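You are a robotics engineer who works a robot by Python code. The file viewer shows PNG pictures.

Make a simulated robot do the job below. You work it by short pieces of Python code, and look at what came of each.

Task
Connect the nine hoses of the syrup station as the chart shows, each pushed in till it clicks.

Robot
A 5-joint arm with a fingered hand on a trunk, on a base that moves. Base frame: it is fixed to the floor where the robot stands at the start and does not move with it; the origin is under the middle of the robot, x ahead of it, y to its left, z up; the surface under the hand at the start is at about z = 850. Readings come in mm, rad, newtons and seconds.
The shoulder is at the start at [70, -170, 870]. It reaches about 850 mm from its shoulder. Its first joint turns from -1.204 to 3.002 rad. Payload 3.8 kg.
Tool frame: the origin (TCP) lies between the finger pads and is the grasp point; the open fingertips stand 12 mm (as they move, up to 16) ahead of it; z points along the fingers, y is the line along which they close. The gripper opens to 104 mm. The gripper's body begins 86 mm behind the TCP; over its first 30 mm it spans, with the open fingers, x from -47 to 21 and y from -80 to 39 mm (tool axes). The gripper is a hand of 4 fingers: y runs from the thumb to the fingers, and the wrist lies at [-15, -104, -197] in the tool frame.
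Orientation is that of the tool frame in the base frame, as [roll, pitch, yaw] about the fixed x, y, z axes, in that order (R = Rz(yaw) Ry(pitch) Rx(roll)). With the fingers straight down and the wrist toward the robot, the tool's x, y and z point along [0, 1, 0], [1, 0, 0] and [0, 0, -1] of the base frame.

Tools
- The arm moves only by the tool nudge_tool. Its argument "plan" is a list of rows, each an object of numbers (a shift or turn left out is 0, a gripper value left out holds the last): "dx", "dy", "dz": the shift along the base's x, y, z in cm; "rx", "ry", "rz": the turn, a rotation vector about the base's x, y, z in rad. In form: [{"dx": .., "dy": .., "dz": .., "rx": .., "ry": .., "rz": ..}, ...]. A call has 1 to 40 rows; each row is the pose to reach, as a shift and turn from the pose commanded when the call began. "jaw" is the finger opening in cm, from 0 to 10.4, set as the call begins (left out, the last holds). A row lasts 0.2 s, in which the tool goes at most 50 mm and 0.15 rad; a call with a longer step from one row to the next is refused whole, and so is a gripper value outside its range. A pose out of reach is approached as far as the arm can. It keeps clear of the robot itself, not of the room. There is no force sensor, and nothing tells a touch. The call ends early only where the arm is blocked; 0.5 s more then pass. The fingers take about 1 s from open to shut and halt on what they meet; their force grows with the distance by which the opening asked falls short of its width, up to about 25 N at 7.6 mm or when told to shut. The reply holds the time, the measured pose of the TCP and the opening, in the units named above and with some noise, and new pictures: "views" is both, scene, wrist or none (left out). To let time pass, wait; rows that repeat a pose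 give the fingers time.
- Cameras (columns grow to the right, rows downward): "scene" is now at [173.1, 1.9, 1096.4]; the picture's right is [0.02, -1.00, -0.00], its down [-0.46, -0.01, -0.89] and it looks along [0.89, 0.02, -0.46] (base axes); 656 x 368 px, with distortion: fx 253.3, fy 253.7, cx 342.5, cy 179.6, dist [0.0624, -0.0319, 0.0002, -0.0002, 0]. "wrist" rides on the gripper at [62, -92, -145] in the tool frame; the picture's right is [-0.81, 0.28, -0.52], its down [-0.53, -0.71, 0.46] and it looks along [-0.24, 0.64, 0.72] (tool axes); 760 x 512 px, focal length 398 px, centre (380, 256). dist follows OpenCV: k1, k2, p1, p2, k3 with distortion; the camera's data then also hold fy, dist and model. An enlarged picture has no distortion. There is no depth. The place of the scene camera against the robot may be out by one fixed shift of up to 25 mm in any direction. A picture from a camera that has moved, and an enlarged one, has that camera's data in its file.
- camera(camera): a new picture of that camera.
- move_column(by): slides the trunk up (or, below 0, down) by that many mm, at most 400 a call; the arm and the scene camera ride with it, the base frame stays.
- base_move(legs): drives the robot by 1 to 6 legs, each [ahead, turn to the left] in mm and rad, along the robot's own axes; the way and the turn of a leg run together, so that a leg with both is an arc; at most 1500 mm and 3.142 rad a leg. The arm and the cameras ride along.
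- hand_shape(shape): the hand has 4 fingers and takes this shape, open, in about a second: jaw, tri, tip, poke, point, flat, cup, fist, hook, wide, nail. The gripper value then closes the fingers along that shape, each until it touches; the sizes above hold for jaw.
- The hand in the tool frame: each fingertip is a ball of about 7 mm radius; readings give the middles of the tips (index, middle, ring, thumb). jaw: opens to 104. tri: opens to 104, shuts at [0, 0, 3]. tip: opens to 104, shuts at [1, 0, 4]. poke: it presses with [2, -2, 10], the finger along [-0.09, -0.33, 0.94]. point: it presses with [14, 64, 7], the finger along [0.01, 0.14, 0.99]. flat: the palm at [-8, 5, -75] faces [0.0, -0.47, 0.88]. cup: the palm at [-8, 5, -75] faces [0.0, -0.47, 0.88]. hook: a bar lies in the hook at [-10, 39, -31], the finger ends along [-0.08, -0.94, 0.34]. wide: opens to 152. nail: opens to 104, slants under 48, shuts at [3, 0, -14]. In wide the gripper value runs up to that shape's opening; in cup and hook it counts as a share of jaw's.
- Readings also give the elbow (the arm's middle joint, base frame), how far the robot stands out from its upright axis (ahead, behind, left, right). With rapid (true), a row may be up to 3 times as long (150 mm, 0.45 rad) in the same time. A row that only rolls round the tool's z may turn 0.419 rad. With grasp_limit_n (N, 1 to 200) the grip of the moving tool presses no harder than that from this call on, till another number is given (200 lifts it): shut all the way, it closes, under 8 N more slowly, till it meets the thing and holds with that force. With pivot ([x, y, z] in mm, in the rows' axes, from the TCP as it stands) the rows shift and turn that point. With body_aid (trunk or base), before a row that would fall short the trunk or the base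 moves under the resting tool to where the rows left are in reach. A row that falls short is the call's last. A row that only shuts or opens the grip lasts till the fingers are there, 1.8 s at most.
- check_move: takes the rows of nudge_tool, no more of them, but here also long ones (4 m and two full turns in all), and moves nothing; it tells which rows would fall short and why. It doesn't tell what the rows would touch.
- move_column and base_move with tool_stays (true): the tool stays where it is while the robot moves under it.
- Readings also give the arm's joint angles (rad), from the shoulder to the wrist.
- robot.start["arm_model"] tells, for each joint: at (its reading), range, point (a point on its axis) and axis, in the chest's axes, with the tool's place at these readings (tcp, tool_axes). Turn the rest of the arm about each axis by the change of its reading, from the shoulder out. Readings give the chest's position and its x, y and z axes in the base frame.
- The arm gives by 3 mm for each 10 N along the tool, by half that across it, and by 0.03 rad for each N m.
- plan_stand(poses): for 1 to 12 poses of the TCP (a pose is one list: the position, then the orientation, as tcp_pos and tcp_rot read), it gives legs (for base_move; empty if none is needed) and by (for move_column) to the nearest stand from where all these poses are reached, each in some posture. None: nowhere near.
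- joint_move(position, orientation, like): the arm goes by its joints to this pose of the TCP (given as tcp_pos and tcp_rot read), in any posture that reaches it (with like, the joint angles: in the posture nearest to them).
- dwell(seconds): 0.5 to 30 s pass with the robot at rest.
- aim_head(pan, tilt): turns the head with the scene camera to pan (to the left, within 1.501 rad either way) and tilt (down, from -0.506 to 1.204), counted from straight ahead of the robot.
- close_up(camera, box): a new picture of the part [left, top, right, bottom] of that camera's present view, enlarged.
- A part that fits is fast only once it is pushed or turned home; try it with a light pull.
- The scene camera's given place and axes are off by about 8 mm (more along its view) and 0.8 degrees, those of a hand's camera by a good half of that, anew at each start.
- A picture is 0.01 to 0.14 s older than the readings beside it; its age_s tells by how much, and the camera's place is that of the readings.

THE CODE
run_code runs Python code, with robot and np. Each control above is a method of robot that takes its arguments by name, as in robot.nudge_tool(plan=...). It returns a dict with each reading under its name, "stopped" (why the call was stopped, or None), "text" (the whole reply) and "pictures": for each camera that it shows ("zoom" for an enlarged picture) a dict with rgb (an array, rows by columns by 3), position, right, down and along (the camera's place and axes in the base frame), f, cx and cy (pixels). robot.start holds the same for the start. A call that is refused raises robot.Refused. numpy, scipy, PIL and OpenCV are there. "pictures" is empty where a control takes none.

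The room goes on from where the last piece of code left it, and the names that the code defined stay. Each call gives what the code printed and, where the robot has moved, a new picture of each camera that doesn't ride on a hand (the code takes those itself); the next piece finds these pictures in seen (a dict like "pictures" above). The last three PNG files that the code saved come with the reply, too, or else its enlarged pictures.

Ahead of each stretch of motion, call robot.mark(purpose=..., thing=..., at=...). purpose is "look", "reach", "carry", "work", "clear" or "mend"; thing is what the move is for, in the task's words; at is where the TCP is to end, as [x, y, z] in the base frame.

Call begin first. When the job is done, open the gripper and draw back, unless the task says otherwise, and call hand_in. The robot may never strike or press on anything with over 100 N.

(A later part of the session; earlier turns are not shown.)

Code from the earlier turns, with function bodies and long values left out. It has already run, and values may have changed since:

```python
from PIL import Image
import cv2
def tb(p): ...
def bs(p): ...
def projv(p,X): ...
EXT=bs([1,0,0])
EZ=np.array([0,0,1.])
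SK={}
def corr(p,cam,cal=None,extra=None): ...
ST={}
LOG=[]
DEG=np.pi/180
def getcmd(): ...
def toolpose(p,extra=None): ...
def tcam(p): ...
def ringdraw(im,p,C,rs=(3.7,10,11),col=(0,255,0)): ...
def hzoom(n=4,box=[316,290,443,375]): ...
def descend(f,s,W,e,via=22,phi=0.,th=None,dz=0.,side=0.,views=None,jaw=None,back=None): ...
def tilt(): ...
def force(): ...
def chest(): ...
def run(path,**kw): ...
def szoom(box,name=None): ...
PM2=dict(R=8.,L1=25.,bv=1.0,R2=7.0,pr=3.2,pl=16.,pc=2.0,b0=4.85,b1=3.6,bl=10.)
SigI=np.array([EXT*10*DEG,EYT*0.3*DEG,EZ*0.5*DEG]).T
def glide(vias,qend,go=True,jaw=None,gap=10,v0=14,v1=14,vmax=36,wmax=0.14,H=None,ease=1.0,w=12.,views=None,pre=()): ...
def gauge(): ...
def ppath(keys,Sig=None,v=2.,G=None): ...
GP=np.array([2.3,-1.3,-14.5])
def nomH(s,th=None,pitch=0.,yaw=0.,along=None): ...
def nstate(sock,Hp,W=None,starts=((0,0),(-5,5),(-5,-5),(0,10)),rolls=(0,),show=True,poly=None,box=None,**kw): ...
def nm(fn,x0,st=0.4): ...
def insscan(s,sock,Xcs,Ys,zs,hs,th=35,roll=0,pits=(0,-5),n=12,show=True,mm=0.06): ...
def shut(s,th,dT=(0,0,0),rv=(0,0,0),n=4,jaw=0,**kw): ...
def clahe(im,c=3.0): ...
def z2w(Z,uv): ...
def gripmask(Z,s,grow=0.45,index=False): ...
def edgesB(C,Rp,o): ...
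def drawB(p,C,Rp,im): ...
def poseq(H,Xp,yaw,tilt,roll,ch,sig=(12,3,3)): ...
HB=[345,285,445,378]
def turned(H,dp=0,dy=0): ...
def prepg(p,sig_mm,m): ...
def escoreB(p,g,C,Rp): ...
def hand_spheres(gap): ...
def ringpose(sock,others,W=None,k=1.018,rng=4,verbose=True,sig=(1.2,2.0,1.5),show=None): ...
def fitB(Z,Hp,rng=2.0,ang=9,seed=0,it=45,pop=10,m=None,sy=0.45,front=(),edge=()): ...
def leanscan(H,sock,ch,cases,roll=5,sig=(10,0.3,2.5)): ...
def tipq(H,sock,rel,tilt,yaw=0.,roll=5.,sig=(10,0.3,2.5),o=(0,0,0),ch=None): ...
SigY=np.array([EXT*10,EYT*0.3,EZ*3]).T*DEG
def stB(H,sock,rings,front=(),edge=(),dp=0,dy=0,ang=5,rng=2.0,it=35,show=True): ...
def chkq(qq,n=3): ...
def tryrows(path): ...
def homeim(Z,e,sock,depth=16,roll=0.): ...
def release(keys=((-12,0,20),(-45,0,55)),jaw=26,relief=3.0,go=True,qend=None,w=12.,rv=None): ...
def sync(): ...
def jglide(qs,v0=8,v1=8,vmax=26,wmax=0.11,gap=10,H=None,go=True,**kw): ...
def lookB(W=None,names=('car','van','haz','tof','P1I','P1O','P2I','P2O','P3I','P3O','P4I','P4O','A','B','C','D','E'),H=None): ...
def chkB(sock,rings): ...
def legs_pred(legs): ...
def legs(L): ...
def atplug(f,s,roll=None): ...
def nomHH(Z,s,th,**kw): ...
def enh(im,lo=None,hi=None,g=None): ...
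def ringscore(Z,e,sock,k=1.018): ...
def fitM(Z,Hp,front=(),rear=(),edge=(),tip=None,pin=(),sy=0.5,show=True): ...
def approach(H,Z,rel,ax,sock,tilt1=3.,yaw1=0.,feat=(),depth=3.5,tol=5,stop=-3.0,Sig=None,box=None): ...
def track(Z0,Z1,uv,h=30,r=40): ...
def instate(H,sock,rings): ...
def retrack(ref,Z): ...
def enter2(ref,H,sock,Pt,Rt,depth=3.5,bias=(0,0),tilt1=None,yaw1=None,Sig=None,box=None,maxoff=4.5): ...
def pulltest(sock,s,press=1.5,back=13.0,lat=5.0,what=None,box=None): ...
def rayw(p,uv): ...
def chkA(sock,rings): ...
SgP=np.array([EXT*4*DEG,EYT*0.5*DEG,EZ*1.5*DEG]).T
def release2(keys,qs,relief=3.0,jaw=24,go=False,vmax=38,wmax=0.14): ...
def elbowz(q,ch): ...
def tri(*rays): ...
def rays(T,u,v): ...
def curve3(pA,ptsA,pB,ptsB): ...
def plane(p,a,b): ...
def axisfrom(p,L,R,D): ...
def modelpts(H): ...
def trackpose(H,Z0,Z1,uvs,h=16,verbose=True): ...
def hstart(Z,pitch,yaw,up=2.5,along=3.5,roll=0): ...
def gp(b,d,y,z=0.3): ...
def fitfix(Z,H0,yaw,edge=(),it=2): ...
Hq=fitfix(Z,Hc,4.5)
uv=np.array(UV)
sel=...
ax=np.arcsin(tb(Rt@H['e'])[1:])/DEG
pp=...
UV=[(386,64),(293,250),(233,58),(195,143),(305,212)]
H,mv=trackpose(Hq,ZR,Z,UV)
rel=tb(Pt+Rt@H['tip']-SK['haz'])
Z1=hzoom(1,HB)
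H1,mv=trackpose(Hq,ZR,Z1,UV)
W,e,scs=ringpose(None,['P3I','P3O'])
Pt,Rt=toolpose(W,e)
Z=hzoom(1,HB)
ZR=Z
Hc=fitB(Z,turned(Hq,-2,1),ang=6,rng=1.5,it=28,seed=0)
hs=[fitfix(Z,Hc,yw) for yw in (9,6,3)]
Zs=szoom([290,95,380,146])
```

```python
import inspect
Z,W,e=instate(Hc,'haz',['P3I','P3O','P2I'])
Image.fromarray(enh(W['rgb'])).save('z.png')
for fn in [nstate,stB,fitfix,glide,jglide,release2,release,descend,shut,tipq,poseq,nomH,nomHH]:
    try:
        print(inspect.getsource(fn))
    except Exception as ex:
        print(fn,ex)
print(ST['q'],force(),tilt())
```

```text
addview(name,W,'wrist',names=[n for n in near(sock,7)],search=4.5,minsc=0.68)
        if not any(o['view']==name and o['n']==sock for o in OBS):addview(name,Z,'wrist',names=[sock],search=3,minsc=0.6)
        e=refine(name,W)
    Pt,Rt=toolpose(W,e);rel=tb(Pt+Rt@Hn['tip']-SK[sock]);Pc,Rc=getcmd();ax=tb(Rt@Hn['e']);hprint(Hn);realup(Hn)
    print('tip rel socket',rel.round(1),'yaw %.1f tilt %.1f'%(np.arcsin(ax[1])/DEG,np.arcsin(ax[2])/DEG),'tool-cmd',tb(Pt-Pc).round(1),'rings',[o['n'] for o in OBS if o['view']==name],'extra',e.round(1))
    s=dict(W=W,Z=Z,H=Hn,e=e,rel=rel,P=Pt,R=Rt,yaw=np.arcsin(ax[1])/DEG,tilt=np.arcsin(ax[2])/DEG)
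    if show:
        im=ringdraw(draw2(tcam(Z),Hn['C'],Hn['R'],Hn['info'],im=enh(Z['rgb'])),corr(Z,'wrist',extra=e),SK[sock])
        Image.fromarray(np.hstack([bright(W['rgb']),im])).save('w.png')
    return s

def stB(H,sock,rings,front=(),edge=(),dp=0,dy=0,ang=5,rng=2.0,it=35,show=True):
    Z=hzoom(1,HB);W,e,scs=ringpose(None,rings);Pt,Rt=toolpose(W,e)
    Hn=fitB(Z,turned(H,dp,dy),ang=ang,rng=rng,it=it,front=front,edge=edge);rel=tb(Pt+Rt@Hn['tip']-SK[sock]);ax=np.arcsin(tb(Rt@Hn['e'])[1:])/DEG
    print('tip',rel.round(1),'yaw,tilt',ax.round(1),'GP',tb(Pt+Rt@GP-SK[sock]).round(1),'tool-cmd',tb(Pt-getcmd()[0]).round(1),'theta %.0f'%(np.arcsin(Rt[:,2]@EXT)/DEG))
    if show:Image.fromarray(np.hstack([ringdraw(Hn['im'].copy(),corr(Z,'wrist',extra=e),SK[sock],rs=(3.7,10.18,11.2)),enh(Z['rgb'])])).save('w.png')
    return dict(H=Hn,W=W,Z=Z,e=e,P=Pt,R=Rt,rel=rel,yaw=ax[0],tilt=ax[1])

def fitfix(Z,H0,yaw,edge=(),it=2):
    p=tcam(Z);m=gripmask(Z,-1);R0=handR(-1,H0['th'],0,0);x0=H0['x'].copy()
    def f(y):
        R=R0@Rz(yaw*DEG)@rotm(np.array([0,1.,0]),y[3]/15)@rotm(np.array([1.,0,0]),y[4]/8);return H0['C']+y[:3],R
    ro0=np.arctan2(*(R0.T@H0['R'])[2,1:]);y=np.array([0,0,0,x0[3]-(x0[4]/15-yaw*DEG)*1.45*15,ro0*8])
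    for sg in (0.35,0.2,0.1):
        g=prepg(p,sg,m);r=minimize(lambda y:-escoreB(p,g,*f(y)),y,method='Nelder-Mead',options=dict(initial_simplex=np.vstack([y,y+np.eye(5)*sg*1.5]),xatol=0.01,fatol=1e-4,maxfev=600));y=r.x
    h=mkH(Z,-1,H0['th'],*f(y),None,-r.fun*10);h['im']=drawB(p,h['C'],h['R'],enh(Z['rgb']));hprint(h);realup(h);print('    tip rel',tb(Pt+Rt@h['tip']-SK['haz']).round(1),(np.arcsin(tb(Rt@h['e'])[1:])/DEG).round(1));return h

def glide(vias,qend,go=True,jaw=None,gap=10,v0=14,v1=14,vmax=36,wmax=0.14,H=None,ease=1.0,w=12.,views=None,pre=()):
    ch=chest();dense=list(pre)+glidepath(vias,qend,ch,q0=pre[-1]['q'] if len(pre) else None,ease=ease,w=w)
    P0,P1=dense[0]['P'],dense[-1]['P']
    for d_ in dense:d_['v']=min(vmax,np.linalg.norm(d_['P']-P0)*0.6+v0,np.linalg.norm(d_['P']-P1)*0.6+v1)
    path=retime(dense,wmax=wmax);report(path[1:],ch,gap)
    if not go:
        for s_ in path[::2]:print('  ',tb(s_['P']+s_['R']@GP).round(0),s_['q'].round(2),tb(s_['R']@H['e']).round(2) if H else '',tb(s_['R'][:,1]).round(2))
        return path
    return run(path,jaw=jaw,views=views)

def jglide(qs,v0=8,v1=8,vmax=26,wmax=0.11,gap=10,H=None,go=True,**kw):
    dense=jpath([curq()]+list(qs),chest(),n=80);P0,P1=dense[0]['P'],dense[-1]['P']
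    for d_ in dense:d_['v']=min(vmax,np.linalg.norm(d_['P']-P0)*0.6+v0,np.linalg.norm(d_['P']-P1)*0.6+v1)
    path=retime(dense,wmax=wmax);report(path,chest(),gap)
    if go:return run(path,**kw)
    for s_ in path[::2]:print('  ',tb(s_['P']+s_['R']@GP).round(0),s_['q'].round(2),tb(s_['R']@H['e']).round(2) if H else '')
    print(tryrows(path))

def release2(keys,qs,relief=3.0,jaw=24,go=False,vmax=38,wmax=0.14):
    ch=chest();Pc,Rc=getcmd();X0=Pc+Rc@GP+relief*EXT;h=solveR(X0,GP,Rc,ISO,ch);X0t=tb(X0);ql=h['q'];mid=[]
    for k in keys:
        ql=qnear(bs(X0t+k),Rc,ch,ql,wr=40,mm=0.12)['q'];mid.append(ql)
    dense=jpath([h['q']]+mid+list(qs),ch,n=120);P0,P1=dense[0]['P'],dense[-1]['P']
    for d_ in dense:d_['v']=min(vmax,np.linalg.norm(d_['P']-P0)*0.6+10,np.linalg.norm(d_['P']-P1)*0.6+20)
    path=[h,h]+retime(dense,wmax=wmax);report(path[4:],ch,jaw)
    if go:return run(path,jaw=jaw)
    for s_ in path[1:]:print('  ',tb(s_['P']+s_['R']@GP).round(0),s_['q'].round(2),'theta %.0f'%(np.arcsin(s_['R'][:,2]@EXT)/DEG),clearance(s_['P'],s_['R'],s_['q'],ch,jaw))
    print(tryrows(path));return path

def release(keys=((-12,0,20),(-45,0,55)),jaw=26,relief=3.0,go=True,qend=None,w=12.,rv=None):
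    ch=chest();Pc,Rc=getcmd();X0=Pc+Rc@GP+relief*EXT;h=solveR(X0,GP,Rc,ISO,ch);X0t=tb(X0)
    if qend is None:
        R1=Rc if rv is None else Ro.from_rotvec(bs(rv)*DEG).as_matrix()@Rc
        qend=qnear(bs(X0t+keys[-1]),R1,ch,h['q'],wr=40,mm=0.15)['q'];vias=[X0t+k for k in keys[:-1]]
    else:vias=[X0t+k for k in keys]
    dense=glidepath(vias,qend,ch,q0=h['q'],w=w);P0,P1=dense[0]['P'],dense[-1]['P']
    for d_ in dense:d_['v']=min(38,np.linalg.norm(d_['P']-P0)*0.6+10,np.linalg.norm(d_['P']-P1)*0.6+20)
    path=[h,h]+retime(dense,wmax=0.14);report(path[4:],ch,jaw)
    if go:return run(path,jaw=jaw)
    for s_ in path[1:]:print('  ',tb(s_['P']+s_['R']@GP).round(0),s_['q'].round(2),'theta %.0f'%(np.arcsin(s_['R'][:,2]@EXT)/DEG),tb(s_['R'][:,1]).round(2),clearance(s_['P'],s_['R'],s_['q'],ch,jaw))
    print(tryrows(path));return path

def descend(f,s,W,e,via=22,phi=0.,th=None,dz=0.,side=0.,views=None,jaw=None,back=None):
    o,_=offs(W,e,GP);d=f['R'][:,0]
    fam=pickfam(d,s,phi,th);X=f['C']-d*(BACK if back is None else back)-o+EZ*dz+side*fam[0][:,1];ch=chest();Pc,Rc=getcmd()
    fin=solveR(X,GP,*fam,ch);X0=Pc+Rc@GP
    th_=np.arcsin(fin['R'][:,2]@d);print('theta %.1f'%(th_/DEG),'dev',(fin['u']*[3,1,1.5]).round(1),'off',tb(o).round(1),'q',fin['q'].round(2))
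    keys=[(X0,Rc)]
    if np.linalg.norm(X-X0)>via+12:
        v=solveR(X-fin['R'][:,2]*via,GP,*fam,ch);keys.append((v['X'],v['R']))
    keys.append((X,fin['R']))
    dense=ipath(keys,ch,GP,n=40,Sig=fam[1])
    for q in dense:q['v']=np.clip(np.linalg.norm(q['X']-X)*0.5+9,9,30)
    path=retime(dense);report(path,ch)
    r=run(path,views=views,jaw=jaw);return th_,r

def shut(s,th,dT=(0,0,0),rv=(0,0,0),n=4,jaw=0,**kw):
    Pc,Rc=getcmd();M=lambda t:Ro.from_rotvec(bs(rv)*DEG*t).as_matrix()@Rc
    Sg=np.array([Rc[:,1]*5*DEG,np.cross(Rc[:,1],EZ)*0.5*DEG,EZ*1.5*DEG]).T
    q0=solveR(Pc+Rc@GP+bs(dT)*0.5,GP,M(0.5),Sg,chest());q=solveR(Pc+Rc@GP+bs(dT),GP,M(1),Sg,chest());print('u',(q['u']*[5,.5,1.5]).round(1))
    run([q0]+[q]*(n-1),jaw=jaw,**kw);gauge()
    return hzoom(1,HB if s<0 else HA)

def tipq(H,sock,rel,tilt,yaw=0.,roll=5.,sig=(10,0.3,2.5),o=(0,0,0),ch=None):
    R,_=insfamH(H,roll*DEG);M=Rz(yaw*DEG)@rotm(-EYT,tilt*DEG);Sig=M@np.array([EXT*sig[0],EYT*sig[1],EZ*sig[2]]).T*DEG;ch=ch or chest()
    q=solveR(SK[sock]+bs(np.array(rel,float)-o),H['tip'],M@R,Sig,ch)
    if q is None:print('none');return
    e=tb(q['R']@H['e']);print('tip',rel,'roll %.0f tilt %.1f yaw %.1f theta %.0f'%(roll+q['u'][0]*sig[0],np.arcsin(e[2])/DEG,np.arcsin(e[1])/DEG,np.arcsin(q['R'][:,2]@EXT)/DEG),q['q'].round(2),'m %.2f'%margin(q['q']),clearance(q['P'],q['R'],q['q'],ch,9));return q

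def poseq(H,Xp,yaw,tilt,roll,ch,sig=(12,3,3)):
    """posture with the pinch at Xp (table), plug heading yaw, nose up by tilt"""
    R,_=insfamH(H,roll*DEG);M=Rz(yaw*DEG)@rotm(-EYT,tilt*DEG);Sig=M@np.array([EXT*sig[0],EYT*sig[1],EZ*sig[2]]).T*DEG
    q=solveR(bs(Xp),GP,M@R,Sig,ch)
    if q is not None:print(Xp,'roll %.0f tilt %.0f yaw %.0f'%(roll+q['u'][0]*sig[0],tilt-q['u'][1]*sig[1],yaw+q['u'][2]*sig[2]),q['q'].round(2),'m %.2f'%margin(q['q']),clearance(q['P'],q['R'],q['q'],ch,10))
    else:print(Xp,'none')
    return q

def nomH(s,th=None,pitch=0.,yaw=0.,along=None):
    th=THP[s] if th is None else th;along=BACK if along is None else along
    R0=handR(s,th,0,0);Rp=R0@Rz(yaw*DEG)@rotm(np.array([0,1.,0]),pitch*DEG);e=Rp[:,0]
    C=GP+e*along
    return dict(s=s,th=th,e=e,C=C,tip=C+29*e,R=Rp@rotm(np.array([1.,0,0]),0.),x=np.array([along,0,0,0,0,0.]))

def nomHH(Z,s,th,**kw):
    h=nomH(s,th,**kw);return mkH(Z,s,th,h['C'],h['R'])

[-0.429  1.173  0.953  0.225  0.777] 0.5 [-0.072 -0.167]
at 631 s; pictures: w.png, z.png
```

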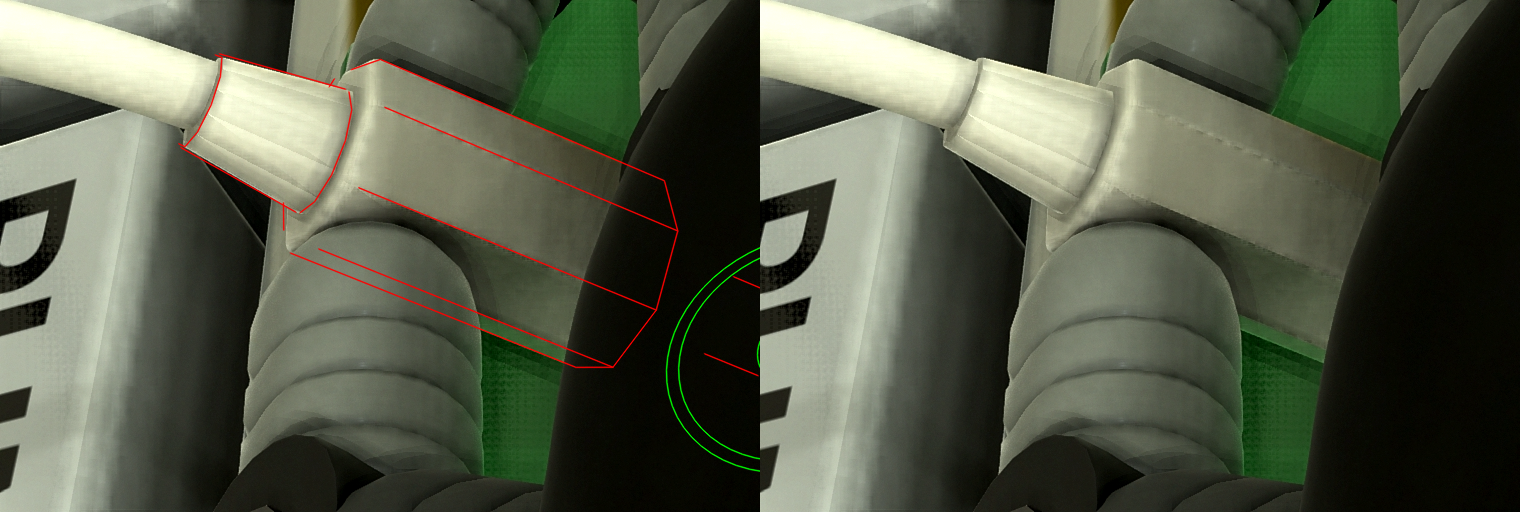

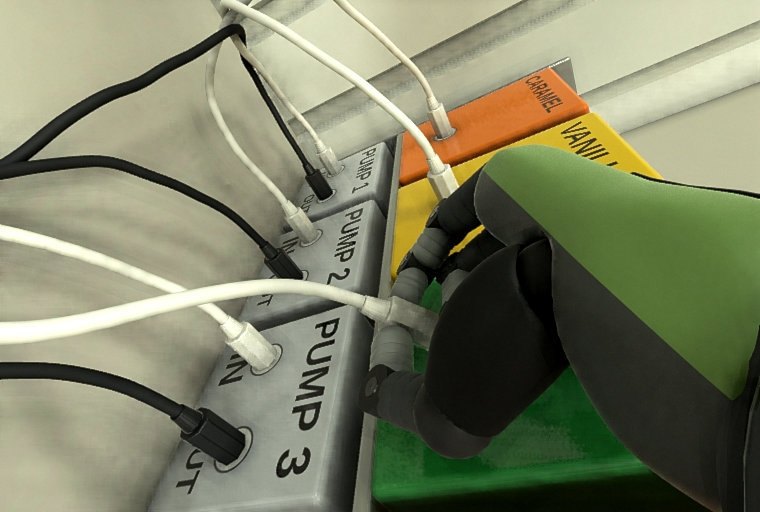

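```python
Pt,Rt=toolpose(W,e)
print('tip',tb(Pt+Rt@Hc['tip']-SK['haz']).round(1),'axis',(np.arcsin(tb(Rt@Hc['e'])[1:])/DEG).round(1),'GP',tb(Pt+Rt@GP-SK['haz']).round(1),'tool-cmd',tb(Pt-getcmd()[0]).round(1),'theta %.0f'%(np.arcsin(Rt[:,2]@EXT)/DEG))
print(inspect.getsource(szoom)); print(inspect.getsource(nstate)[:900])
print(SigY/DEG, SigI/DEG, SgP/DEG)
S=robot.camera(camera='scene')['pictures']['scene']
Image.fromarray(S['rgb']).save('z.png')
print(projv(S,SK['haz']))
print(np.array(ST['tips']).round(1))
```

```text
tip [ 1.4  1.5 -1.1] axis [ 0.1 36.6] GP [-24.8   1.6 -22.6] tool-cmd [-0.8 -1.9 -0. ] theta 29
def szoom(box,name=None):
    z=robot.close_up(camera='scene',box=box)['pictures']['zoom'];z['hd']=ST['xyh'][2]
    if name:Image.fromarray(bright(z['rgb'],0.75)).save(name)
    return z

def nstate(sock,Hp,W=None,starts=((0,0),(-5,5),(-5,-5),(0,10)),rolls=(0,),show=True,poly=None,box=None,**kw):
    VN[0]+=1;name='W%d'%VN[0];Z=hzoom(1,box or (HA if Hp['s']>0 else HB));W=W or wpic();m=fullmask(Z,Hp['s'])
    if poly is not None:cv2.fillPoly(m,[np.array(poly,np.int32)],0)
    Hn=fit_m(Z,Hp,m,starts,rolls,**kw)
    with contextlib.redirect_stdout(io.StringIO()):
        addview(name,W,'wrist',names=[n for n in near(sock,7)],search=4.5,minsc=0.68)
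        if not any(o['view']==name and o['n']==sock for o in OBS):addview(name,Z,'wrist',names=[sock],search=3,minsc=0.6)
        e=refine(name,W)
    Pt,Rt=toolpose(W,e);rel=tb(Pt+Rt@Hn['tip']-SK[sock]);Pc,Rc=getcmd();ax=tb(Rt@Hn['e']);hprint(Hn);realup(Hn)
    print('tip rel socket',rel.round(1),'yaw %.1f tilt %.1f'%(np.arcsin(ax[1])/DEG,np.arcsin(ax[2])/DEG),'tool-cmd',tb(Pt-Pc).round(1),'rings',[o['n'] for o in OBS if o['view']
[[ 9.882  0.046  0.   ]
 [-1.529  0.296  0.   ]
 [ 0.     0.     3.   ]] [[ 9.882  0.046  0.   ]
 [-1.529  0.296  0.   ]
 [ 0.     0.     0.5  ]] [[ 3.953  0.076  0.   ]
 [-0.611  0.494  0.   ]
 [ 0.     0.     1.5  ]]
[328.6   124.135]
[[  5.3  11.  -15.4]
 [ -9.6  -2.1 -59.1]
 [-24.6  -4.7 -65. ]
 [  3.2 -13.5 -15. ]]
at 631 s; pictures: z.png
```

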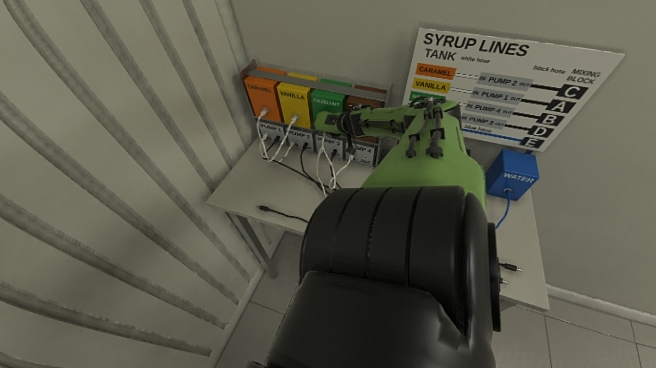

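```python
z=szoom([290,95,390,151],'z.png')
ch=chest()
Pc,Rc=getcmd()
# hand body points nearest to the tank face
print(Hc['C'],Hc['e'],Hc['tip'],GP)
```

```text
[ -2.322  -0.578 -16.683] [-0.988  0.103 -0.11 ] [-30.988   2.423 -19.883] [  2.3  -1.3 -14.5]
at 631 s; pictures: z.png
```

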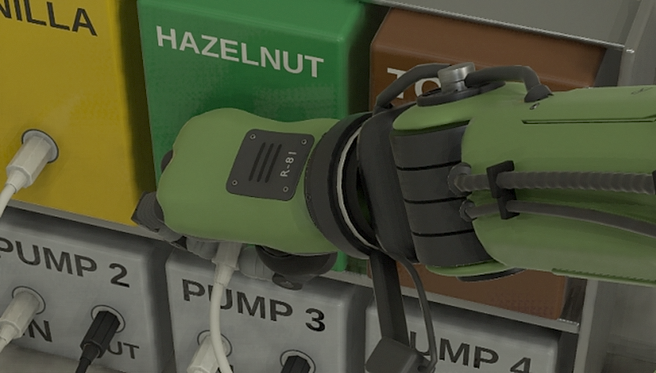

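```python
robot.mark(purpose='work',thing='push the white hose plug into HAZELNUT',at=[float(v) for v in ST['P']+25*EXT+22*EZ])
Z0=hzoom(1,HB)
run(ppath([((3.0,-0.6,0.8),(0,0,0),2.0)],Sig=SigY));gauge()
Z1,W,e=instate(Hc,'haz',['P3I','P3O','P2I'])
Image.fromarray(np.hstack([enh(Z0['rgb']),enh(Z1['rgb'])])).save('z.png');print(tilt())
```

```text
rows 2 u [ 0.05 -0.   -0.01] q [-0.41  1.17  0.94  0.23  0.77] (0.8, 'ringPIP', 'rack')
t 632.1 tcp [715.3 403.5 983.4] err [-2.1  1.1  0.1] [ 0. -3.  4.] gap 9.3 trunk+0 stopped: None
   push 4 N, side lean 0.3
tips [[4.2, 10.9, -13.6], [4.8, -12.5, -15.2]] gap 9.3
ring offset [ 1.66 -0.34  0.12] {'P3I': 0.25, 'P3O': 0.24, 'P2I': 0.25}
tip [ 2.6  2.1 -0.7] axis [-0.1 36.9] GP [-23.4   2.4 -22.3] tool-cmd [-2.3 -0.5 -0.5] theta 29
[-0.544  0.266]
at 632 s; pictures: scene, w.png, z.png
```

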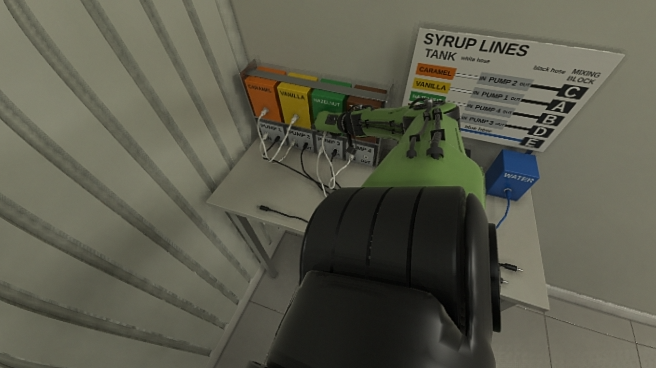

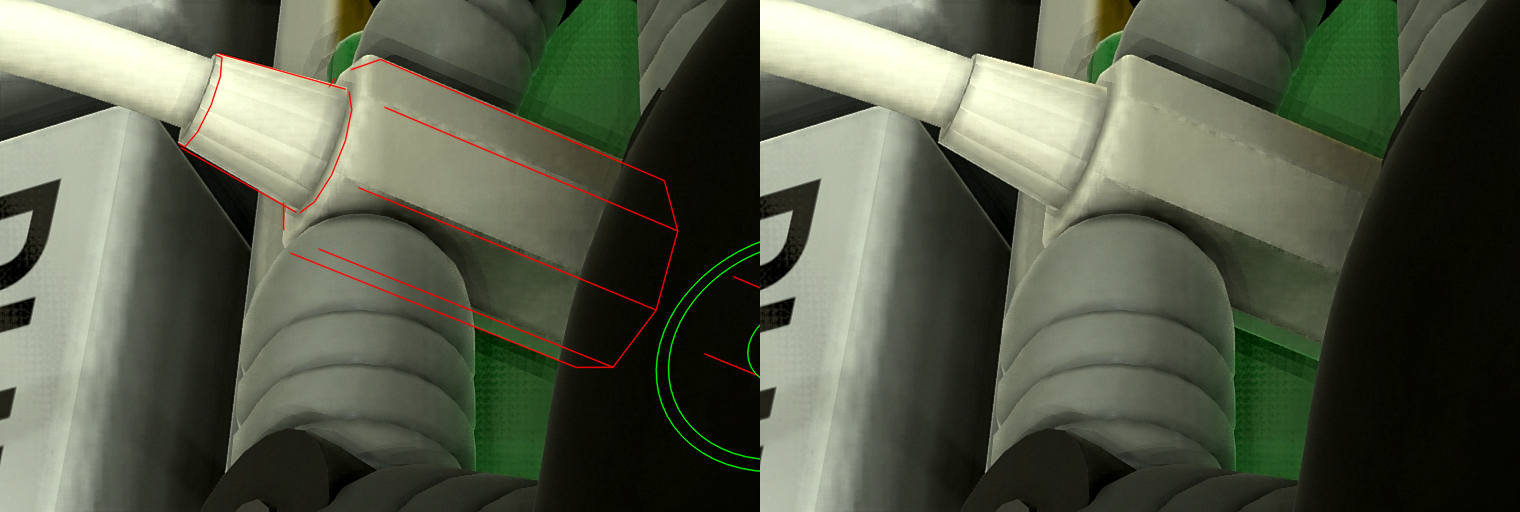

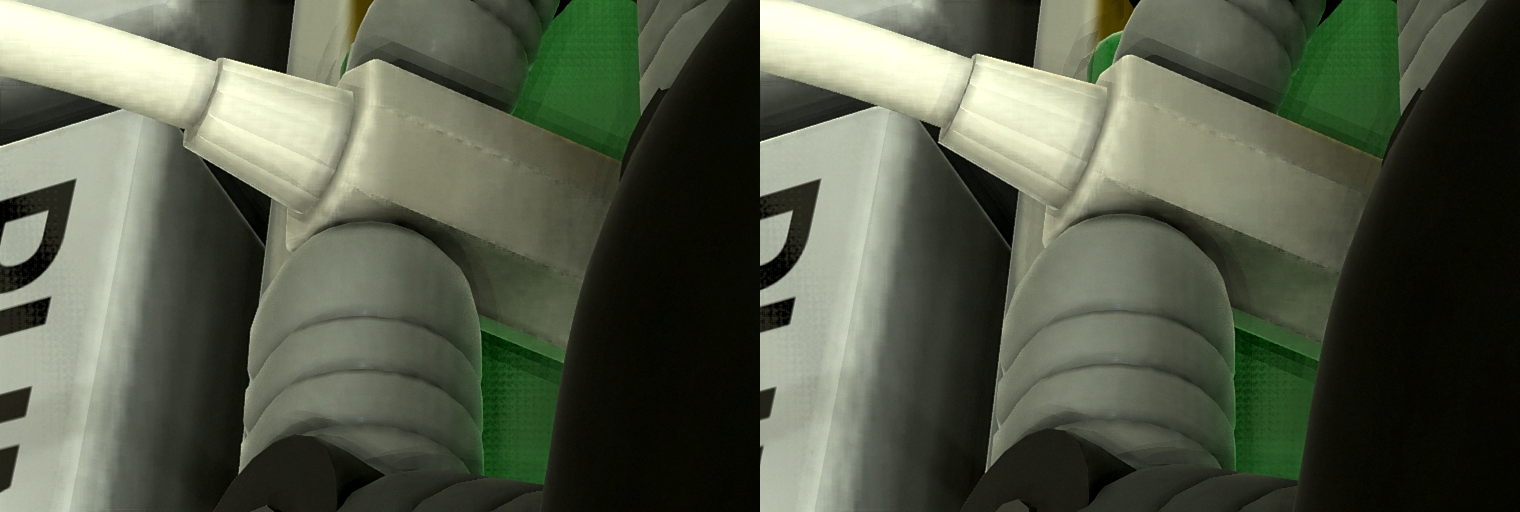

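```python
print(np.array(ST['tips']).round(1))
for i in range(3):
    r=robot.camera(camera='wrist'); print([k for k in r.keys()] if i==0 else '', r.get('fingertips',None))
print(r['text'][:1500])
```

```text
[[  4.2  10.9 -13.6]
 [ -9.6  -2.1 -59.1]
 [-24.6  -4.7 -65. ]
 [  4.8 -12.5 -15.2]]
['stopped', 'text', 'taken', 'pictures'] None
 None
 None
taken
at 632 s; pictures: none, as the robot has not moved
```

```python
Z0=hzoom(1,HB)
run(ppath([((-2.2,-0.4,3.9),(0,-1,0),4.6),((-3.9,-0.8,8.0),(0,-2,0),4.6)],Sig=SigY));gauge()
Z1,W,e=instate(turned(Hc,15,0),'haz',['P3I','P3O','P2I'])
Image.fromarray(np.hstack([enh(Z0['rgb']),enh(Z1['rgb'])])).save('z.png');print(tilt())
```

```text
rows 2 u [-0.46  0.01  0.05] q [-0.51  1.24  1.04  0.13  0.81] (3.8, 'ringPIP', 'rack')
t 632.9 tcp [714.3 401.1 991.2] err [ 0.4  0.3 -0. ] [ 1. -1.  0.] gap 8.9 trunk+0 stopped: None
   push 2 N, side lean -0.4
tips [[4.2, 10.9, -13.6], [5.9, -12.8, -16.0]] gap 8.9
ring offset [ 0.87  1.02 -0.45] {'P3I': 0.26, 'P3O': 0.24, 'P2I': 0.25}
tip [4.4 4.  1.1] axis [ 5.6 23.9] GP [-25.7   0.8 -14.1] tool-cmd [-0.7 -1.4 -0.3] theta 31
[-0.239 -0.395]
at 636 s; pictures: scene, w.png, z.png
```

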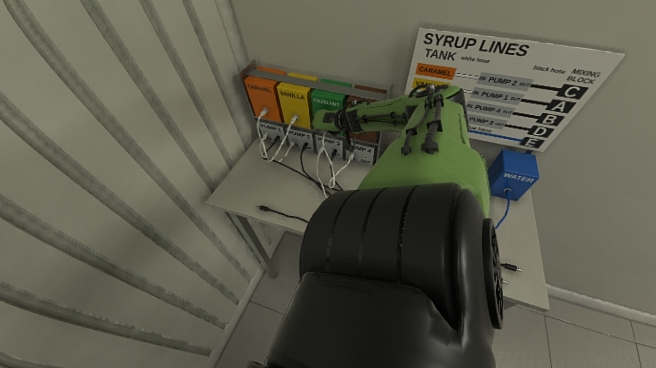

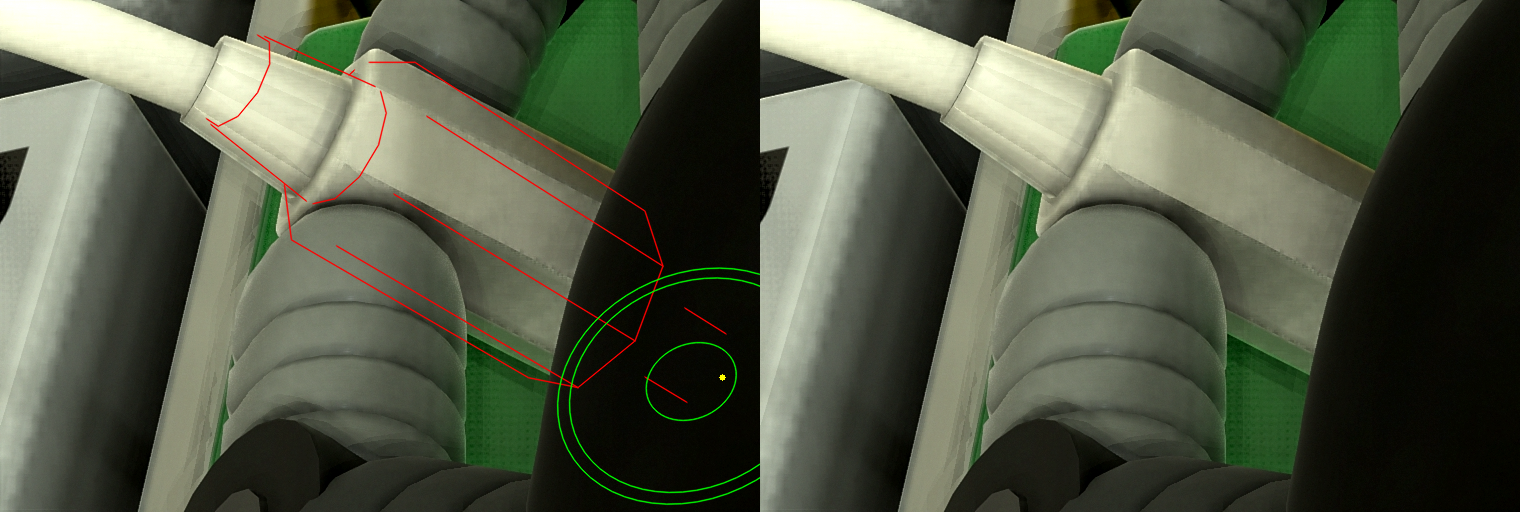

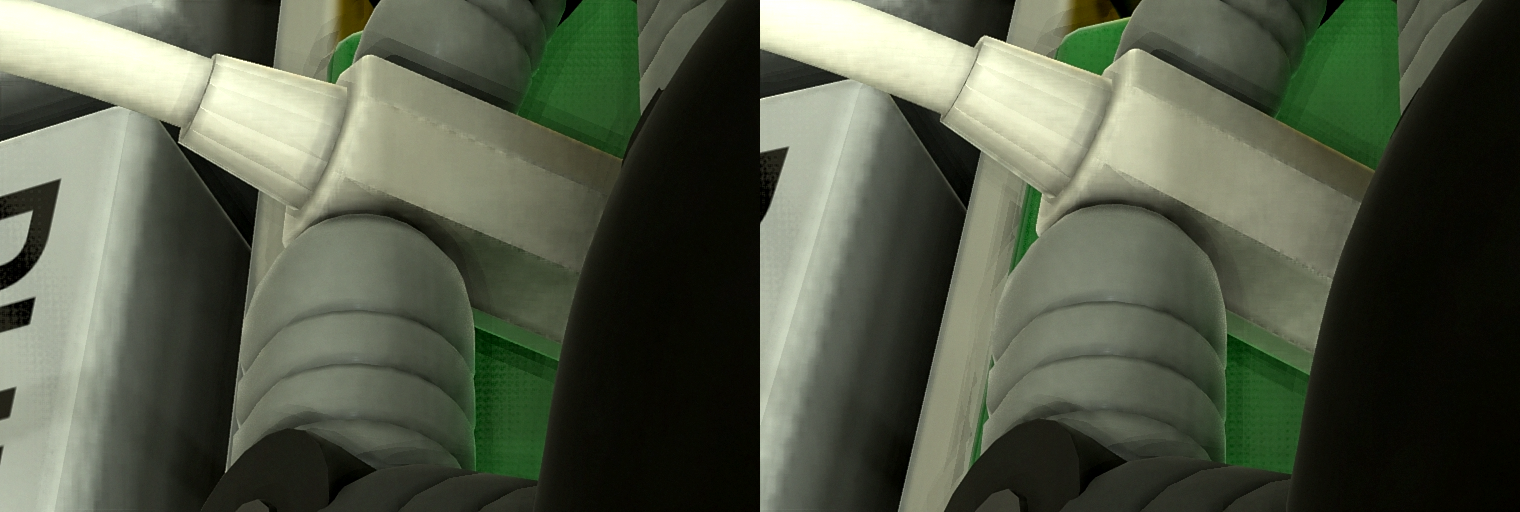

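```python
Pt,Rt=toolpose(W,e)
Hn=fitB(Z1,turned(Hc,10,-2),ang=10,rng=3.0,it=45)
print('tip',tb(Pt+Rt@Hn['tip']-SK['haz']).round(1),'axis',(np.arcsin(tb(Rt@Hn['e'])[1:])/DEG).round(1))
Image.fromarray(np.hstack([ringdraw(Hn['im'].copy(),corr(Z1,'wrist',extra=e),SK['haz'],rs=(3.7,10.18,11.2)),enh(Z1['rgb'])])).save('w.png')
```

```text
others [(10.1, [-30.5, -1.6, -21.6]), (10.1, [-30.6, -1.5, -21.4]), (10.1, [-30.5, -1.6, -21.4]), (8.0, [-30.3, 2.1, -15.5])]
in hand: along,side,up [ 1.62 -0.11  4.82] pitch,yaw,roll [-43.8  -0.6  -5.8] merit 10.1 tip [-30.5  -1.6 -21.6]
tips rel. plug (along, side, up): index [-6.6 12.3 -2.9] thumb [ -7.8 -11.5  -0.4]
tip [-1.3 -2.   8.8] axis [-3.9 39.2]
at 636 s; pictures: w.png
```

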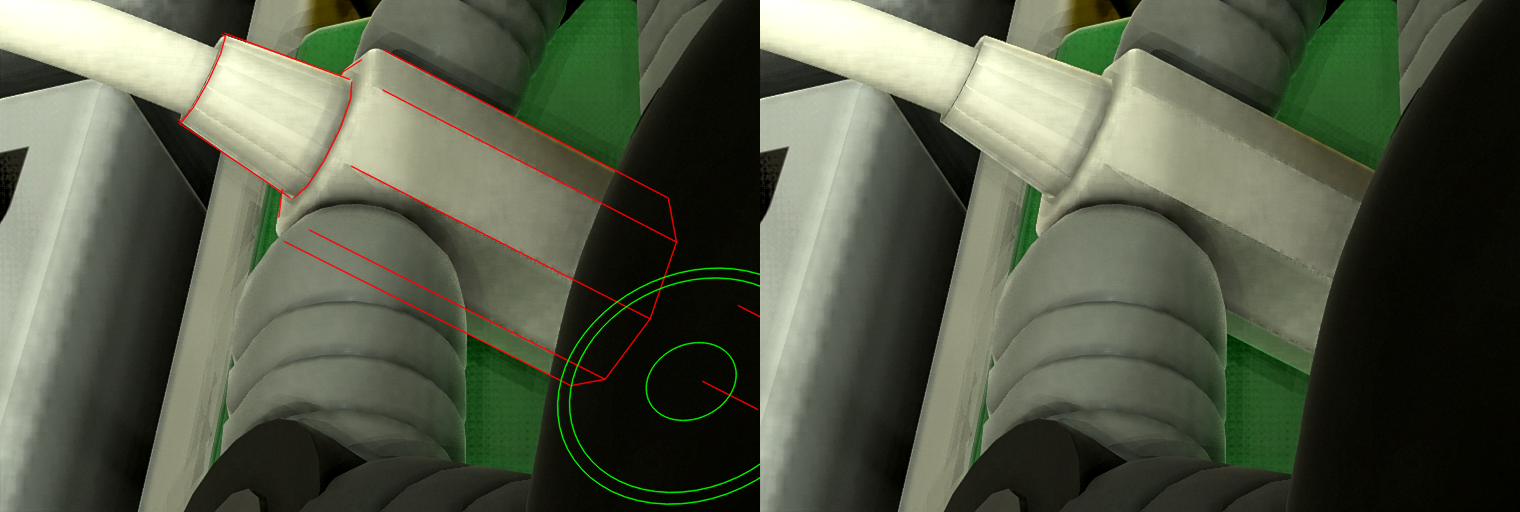

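```python
Z2=hzoom(1,HB);W,e,scs=ringpose(None,['P3I','P3O','P2I']);Pt,Rt=toolpose(W,e);print(force(),tilt());gauge()
hs=[fitfix(Z2,Hn,y) for y in (-6,-3,0,3,6)]
Image.fromarray(np.vstack([np.hstack([cv2.resize(h['im'][0:300,120:460],None,fx=1.5,fy=1.5) for h in hs[::2]]),np.hstack([cv2.resize(enh(Z2['rgb'])[0:300,120:460],None,fx=1.5,fy=1.5)]*3)])).save('w.png')
```

```text
ring offset [ 0.88  1.04 -0.46] {'P3I': 0.25, 'P3O': 0.24, 'P2I': 0.25}
1.8 [-0.239 -0.395]
tips [[4.2, 10.9, -13.6], [5.9, -12.8, -16.0]] gap 8.9
in hand: along,side,up [2.63 0.99 4.93] pitch,yaw,roll [-56.3  -6.   -1.5] merit 7.5 tip [-29.8  -2.  -27.2]
tips rel. plug (along, side, up): index [-8.3 10.8  0.2] thumb [ -7.7 -13.1   1. ]
    tip rel [-4.9 -3.5 13.1] [-8.9 50.4]
in hand: along,side,up [2.92 1.14 4.89] pitch,yaw,roll [-53.8  -3.   -3.9] merit 8.0 tip [-30.5  -1.1 -25.8]
tips rel. plug (along, side, up): index [-8.1 10.8 -0.3] thumb [ -8.2 -13.    1.5]
    tip rel [-3.7 -2.3 12.5] [-6.9 48.5]
in hand: along,side,up [3.87 1.84 4.34] pitch,yaw,roll [-51.1   0.   -6.3] merit 7.7 tip [-31.3   0.5 -23.5]
tips rel. plug (along, side, up): index [-7.9 10.4 -0.1] thumb [ -8.9 -13.3   2.7]
    tip rel [-1.8 -0.3 11.3] [-4.7 46.3]
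in hand: along,side,up [2.76 0.92 5.16] pitch,yaw,roll [-47.8   3.   -8.8] merit 8.8 tip [-31.3   0.6 -23.2]
tips rel. plug (along, side, up): index [-7.3 11.5 -2.3] thumb [ -9.3 -12.1   1.3]
    tip rel [-1.7 -0.2 11. ] [-2.1 43.6]
in hand: along,side,up [ 1.15 -0.71  4.17] pitch,yaw,roll [-35.7   6.  -14.5] merit 3.6 tip [-30.    0.4 -17.3]
tips rel. plug (along, side, up): index [-4.2 13.1 -4.4] thumb [ -7.9 -10.2  -0.6]
    tip rel [0.2 0.8 5.3] [ 2.9 32.3]
at 636 s; pictures: w.png
```

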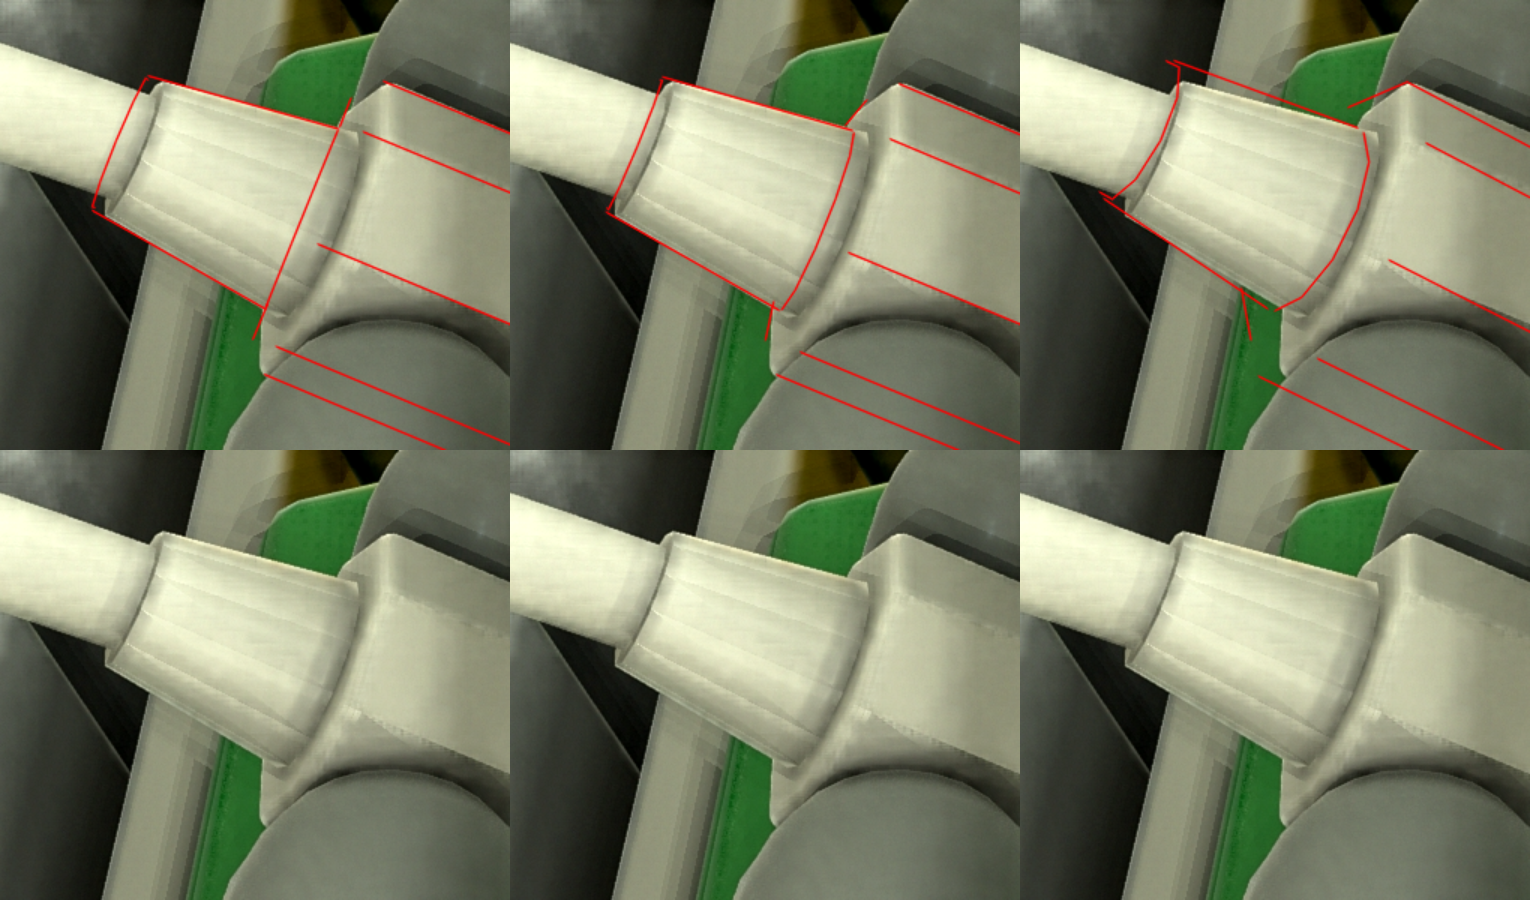

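```python
H2=fitB(Z2,hs[3],ang=9,rng=2.0,it=50,pop=12)
print('tip',tb(Pt+Rt@H2['tip']-SK['haz']).round(1),'axis',(np.arcsin(tb(Rt@H2['e'])[1:])/DEG).round(1))
Image.fromarray(np.hstack([ringdraw(H2['im'].copy(),corr(Z2,'wrist',extra=e),SK['haz'],rs=(3.7,10.18,11.2)),enh(Z2['rgb'])])).save('w.png')
Image.fromarray(np.hstack([enh(Z1['rgb']),enh(Z2['rgb'])])).save('z.png')
```

```text
others [(8.7, [-31.2, 0.8, -23.0]), (8.7, [-31.2, 0.8, -23.0]), (8.6, [-31.1, 0.7, -23.1]), (8.6, [-31.2, 0.7, -23.1])]
in hand: along,side,up [2.3  0.6  5.42] pitch,yaw,roll [-46.3   4.4  -9.9] merit 8.7 tip [-31.2   0.8 -23. ]
tips rel. plug (along, side, up): index [-6.9 11.8 -3.3] thumb [ -9.4 -11.6   0.7]
tip [-1.7  0.1 10.8] axis [-0.9 42.4]
at 636 s; pictures: w.png, z.png
```

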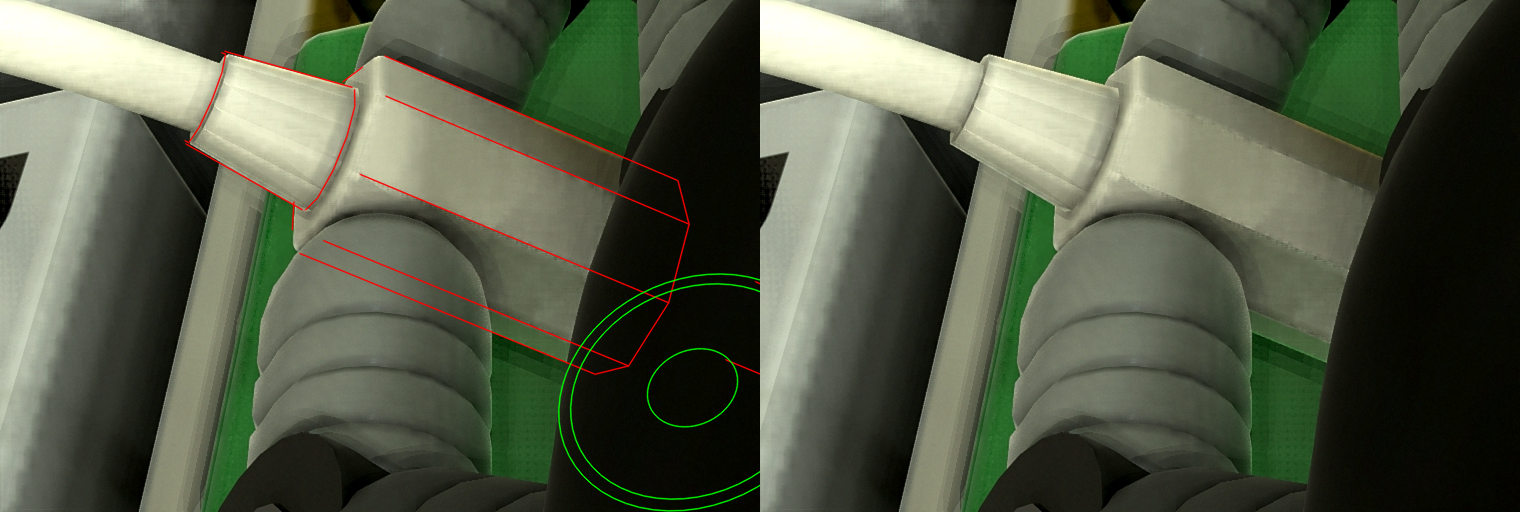

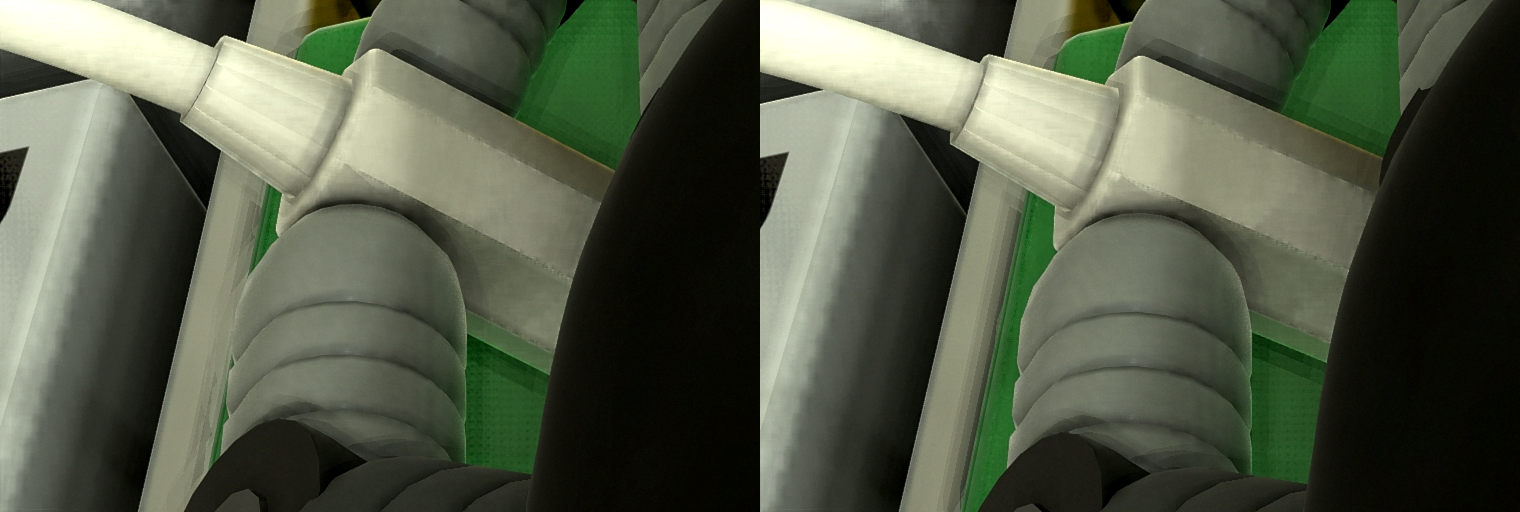

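```python
G_=dict(globals())
for k,v in G_.items():
    if isinstance(v,dict) and 'tilt' in v and 'H' in v and isinstance(v['H'],dict) and v['H'].get('s')==-1:
        try:
            H=v['H'];print(k,'GP',tb(v['P']+v['R']@GP).round(0),'rel',np.round(v['rel'],1),'tilt %.1f'%v['tilt'],'theta %.0f'%(np.arcsin(v['R'][:,2]@EXT)/DEG),'th %.1f'%(H['th']/DEG),'tip',H['tip'].round(1),[kk for kk in v['Z'].keys() if kk in('t','time')])
        except Exception as ex:print(k,ex)
print([k for k in G_ if k.upper()==k and isinstance(G_[k],list)])
print(PM2)
```

```text
['ACT', 'OBS', 'NAMES', 'LOG', 'HN', 'TIPOBS', 'POBS', 'HH', 'HB', 'VN', 'HA', 'NOPIN', 'T_', 'HA2', 'NA', 'BX', 'CH0', 'RV', 'GAM', 'RA', 'T', 'HA3', 'HA0', 'T1', 'K', 'UV']
{'R': 8.0, 'L1': 24.799999999999997, 'bv': 1.2000000000000002, 'R2': 6.6, 'pr': 3.18, 'pl': 16.0, 'pc': 1.85, 'b0': 4.89, 'b1': 3.68, 'bl': 10.0}
at 636 s; pictures: none, as the robot has not moved
```

```python
print(len(LOG));
for l in LOG[-16:]:
    if isinstance(l,dict):
        print({k:(np.round(v,1).tolist() if isinstance(v,(np.ndarray,list)) and np.size(v)<7 else v) for k,v in l.items() if np.size(v)<7 and k!='text'})
    else: print(str(l)[:250])
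for k,v in G_.items():
    if isinstance(v,dict) and v.get('s')==-1 and 'tip' in v and abs(v['th']-Hc['th'])<1e-6:
        print(k,v['tip'].round(1),(v['x'][3:]/15/DEG).round(1))
```

```text
268
{'P': [593.2, 120.3, 989.4], 'q': [-0.2, 1.0, 1.8, -1.9, 1.0], 'gap': 0.7, 'CP': [-26.2, -63.3, 1372.9], 'xyh': [-28.4, -60.4, 1.4], 't': 530.4, 'trunk': [-825.0, 115.0]}
{'P': [602.2, 108.3, 867.7], 'q': [-0.2, 0.8, 1.5, -1.5, 1.1], 'gap': 0.0, 'CP': [-26.5, -63.4, 1372.9], 'xyh': [-28.4, -60.4, 1.4], 't': 535.8, 'trunk': [-825.0, 115.0]}
{'P': [616.9, -39.7, 921.6], 'q': [-0.8, 1.1, 1.7, -1.6, 1.6], 'gap': 26.3, 'CP': [-26.4, -63.5, 1372.9], 'xyh': [-28.4, -60.4, 1.4], 't': 538.8, 'trunk': [-825.0, 115.0]}
{'P': [616.9, -39.5, 966.2], 'q': [-0.8, 1.1, 1.8, -1.6, 1.6], 'gap': 26.3, 'CP': [-26.3, -62.6, 1417.7], 'xyh': [-28.4, -60.4, 1.4], 't': 539.9, 'trunk': [-871.0, 69.0]}
{'P': [617.7, -46.9, 849.8], 'q': [-0.5, 0.8, 1.3, -1.2, 1.3], 'gap': 22.6, 'CP': [-26.6, -62.6, 1417.7], 'xyh': [-28.4, -60.4, 1.4], 't': 541.8, 'trunk': [-871.0, 69.0]}
{'P': [618.0, -46.5, 847.8], 'q': [-0.5, 0.8, 1.3, -1.2, 1.3], 'gap': 10.5, 'CP': [-27.8, -62.0, 1417.3], 'xyh': [-28.4, -60.4, 1.4], 't': 543.1, 'trunk': [-871.0, 69.0]}
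{'P': [603.1, -15.3, 925.2], 'q': [-0.9, 1.1, 1.7, -1.3, 1.5], 'gap': 9.3, 'CP': [-27.3, -62.0, 1417.3], 'xyh': [-28.4, -60.4, 1.4], 't': 545.5, 'trunk': [-871.0, 69.0]}
{'P': [620.3, 92.3, 924.5], 'q': [-0.9, 1.1, 1.7, -1.3, 1.5], 'gap': 9.2, 'CP': [-10.9, 44.3, 1417.4], 'xyh': [-10.3, 44.6, 1.4], 't': 547.4, 'trunk': [-870.0, 70.0]}
{'P': [744.8, 288.4, 998.6], 'q': [-0.7, 1.4, 1.2, -0.1, 1.0], 'gap': 9.2, 'CP': [-11.3, 45.3, 1417.7], 'xyh': [-10.3, 44.6, 1.4], 't': 550.8, 'trunk': [-870.0, 70.0]}
{'P': [756.7, 289.3, 996.3], 'q': [-0.6, 1.3, 1.1, 0.1, 0.9], 'gap': 9.5, 'CP': [-10.8, 45.7, 1418.8], 'xyh': [-10.3, 44.6, 1.4], 't': 557.5, 'trunk': [-870.0, 70.0]}
{'P': [756.6, 289.8, 995.7], 'q': [-0.6, 1.3, 1.1, 0.1, 0.9], 'gap': 9.1, 'CP': [-10.8, 45.7, 1418.6], 'xyh': [-10.3, 44.6, 1.4], 't': 587.8, 'trunk': [-870.0, 70.0]}
{'P': [765.8, 289.2, 986.0], 'q': [-0.4, 1.2, 1.0, 0.2, 0.8], 'gap': 9.9, 'CP': [-10.5, 45.0, 1415.7], 'xyh': [-10.3, 44.6, 1.4], 't': 593.7, 'trunk': [-870.0, 70.0]}
{'P': [765.2, 285.5, 1003.2], 'q': [-0.6, 1.3, 1.2, -0.0, 0.9], 'gap': 9.8, 'CP': [-10.5, 44.9, 1415.8], 'xyh': [-10.3, 44.6, 1.4], 't': 596.3, 'trunk': [-870.0, 70.0]}
{'P': [766.3, 288.0, 982.7], 'q': [-0.4, 1.2, 1.0, 0.2, 0.8], 'gap': 9.5, 'CP': [-10.6, 44.8, 1415.8], 'xyh': [-10.3, 44.6, 1.4], 't': 630.4, 'trunk': [-870.0, 70.0]}
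{'P': [768.6, 289.4, 983.4], 'q': [-0.4, 1.2, 0.9, 0.2, 0.8], 'gap': 9.3, 'CP': [-12.0, 46.1, 1415.4], 'xyh': [-10.3, 44.6, 1.4], 't': 632.1, 'trunk': [-870.0, 70.0]}
{'P': [767.2, 287.2, 991.2], 'q': [-0.5, 1.2, 1.0, 0.1, 0.8], 'gap': 8.9, 'CP': [-10.4, 45.4, 1417.1], 'xyh': [-10.3, 44.6, 1.4], 't': 632.9, 'trunk': [-870.0, 70.0]}
h [-30.9   0.8 -17.3] [-37.    3.6  -4.4]
H [-32.2   1.5 -20.2] [-43.3   6.3  -3.5]
Hn [-30.5  -1.6 -21.6] [-43.8  -0.6  -3.1]
H1 [-29.6   4.5 -13.6] [-32.5  11.7  -4.5]
H0 [-25.   -1.7   3.7] [-0.4 -0.  -1.9]
Hq [-32.    1.1 -20. ] [-42.6   4.5  -2.8]
H2 [-31.2   0.8 -23. ] [-46.3   4.4  -5.3]
Hb [-27.6  -2.   -0.2] [-8.3 -2.1 -5. ]
Hc [-31.    2.4 -19.9] [-41.7   8.   -4.4]
at 636 s; pictures: none, as the robot has not moved
```

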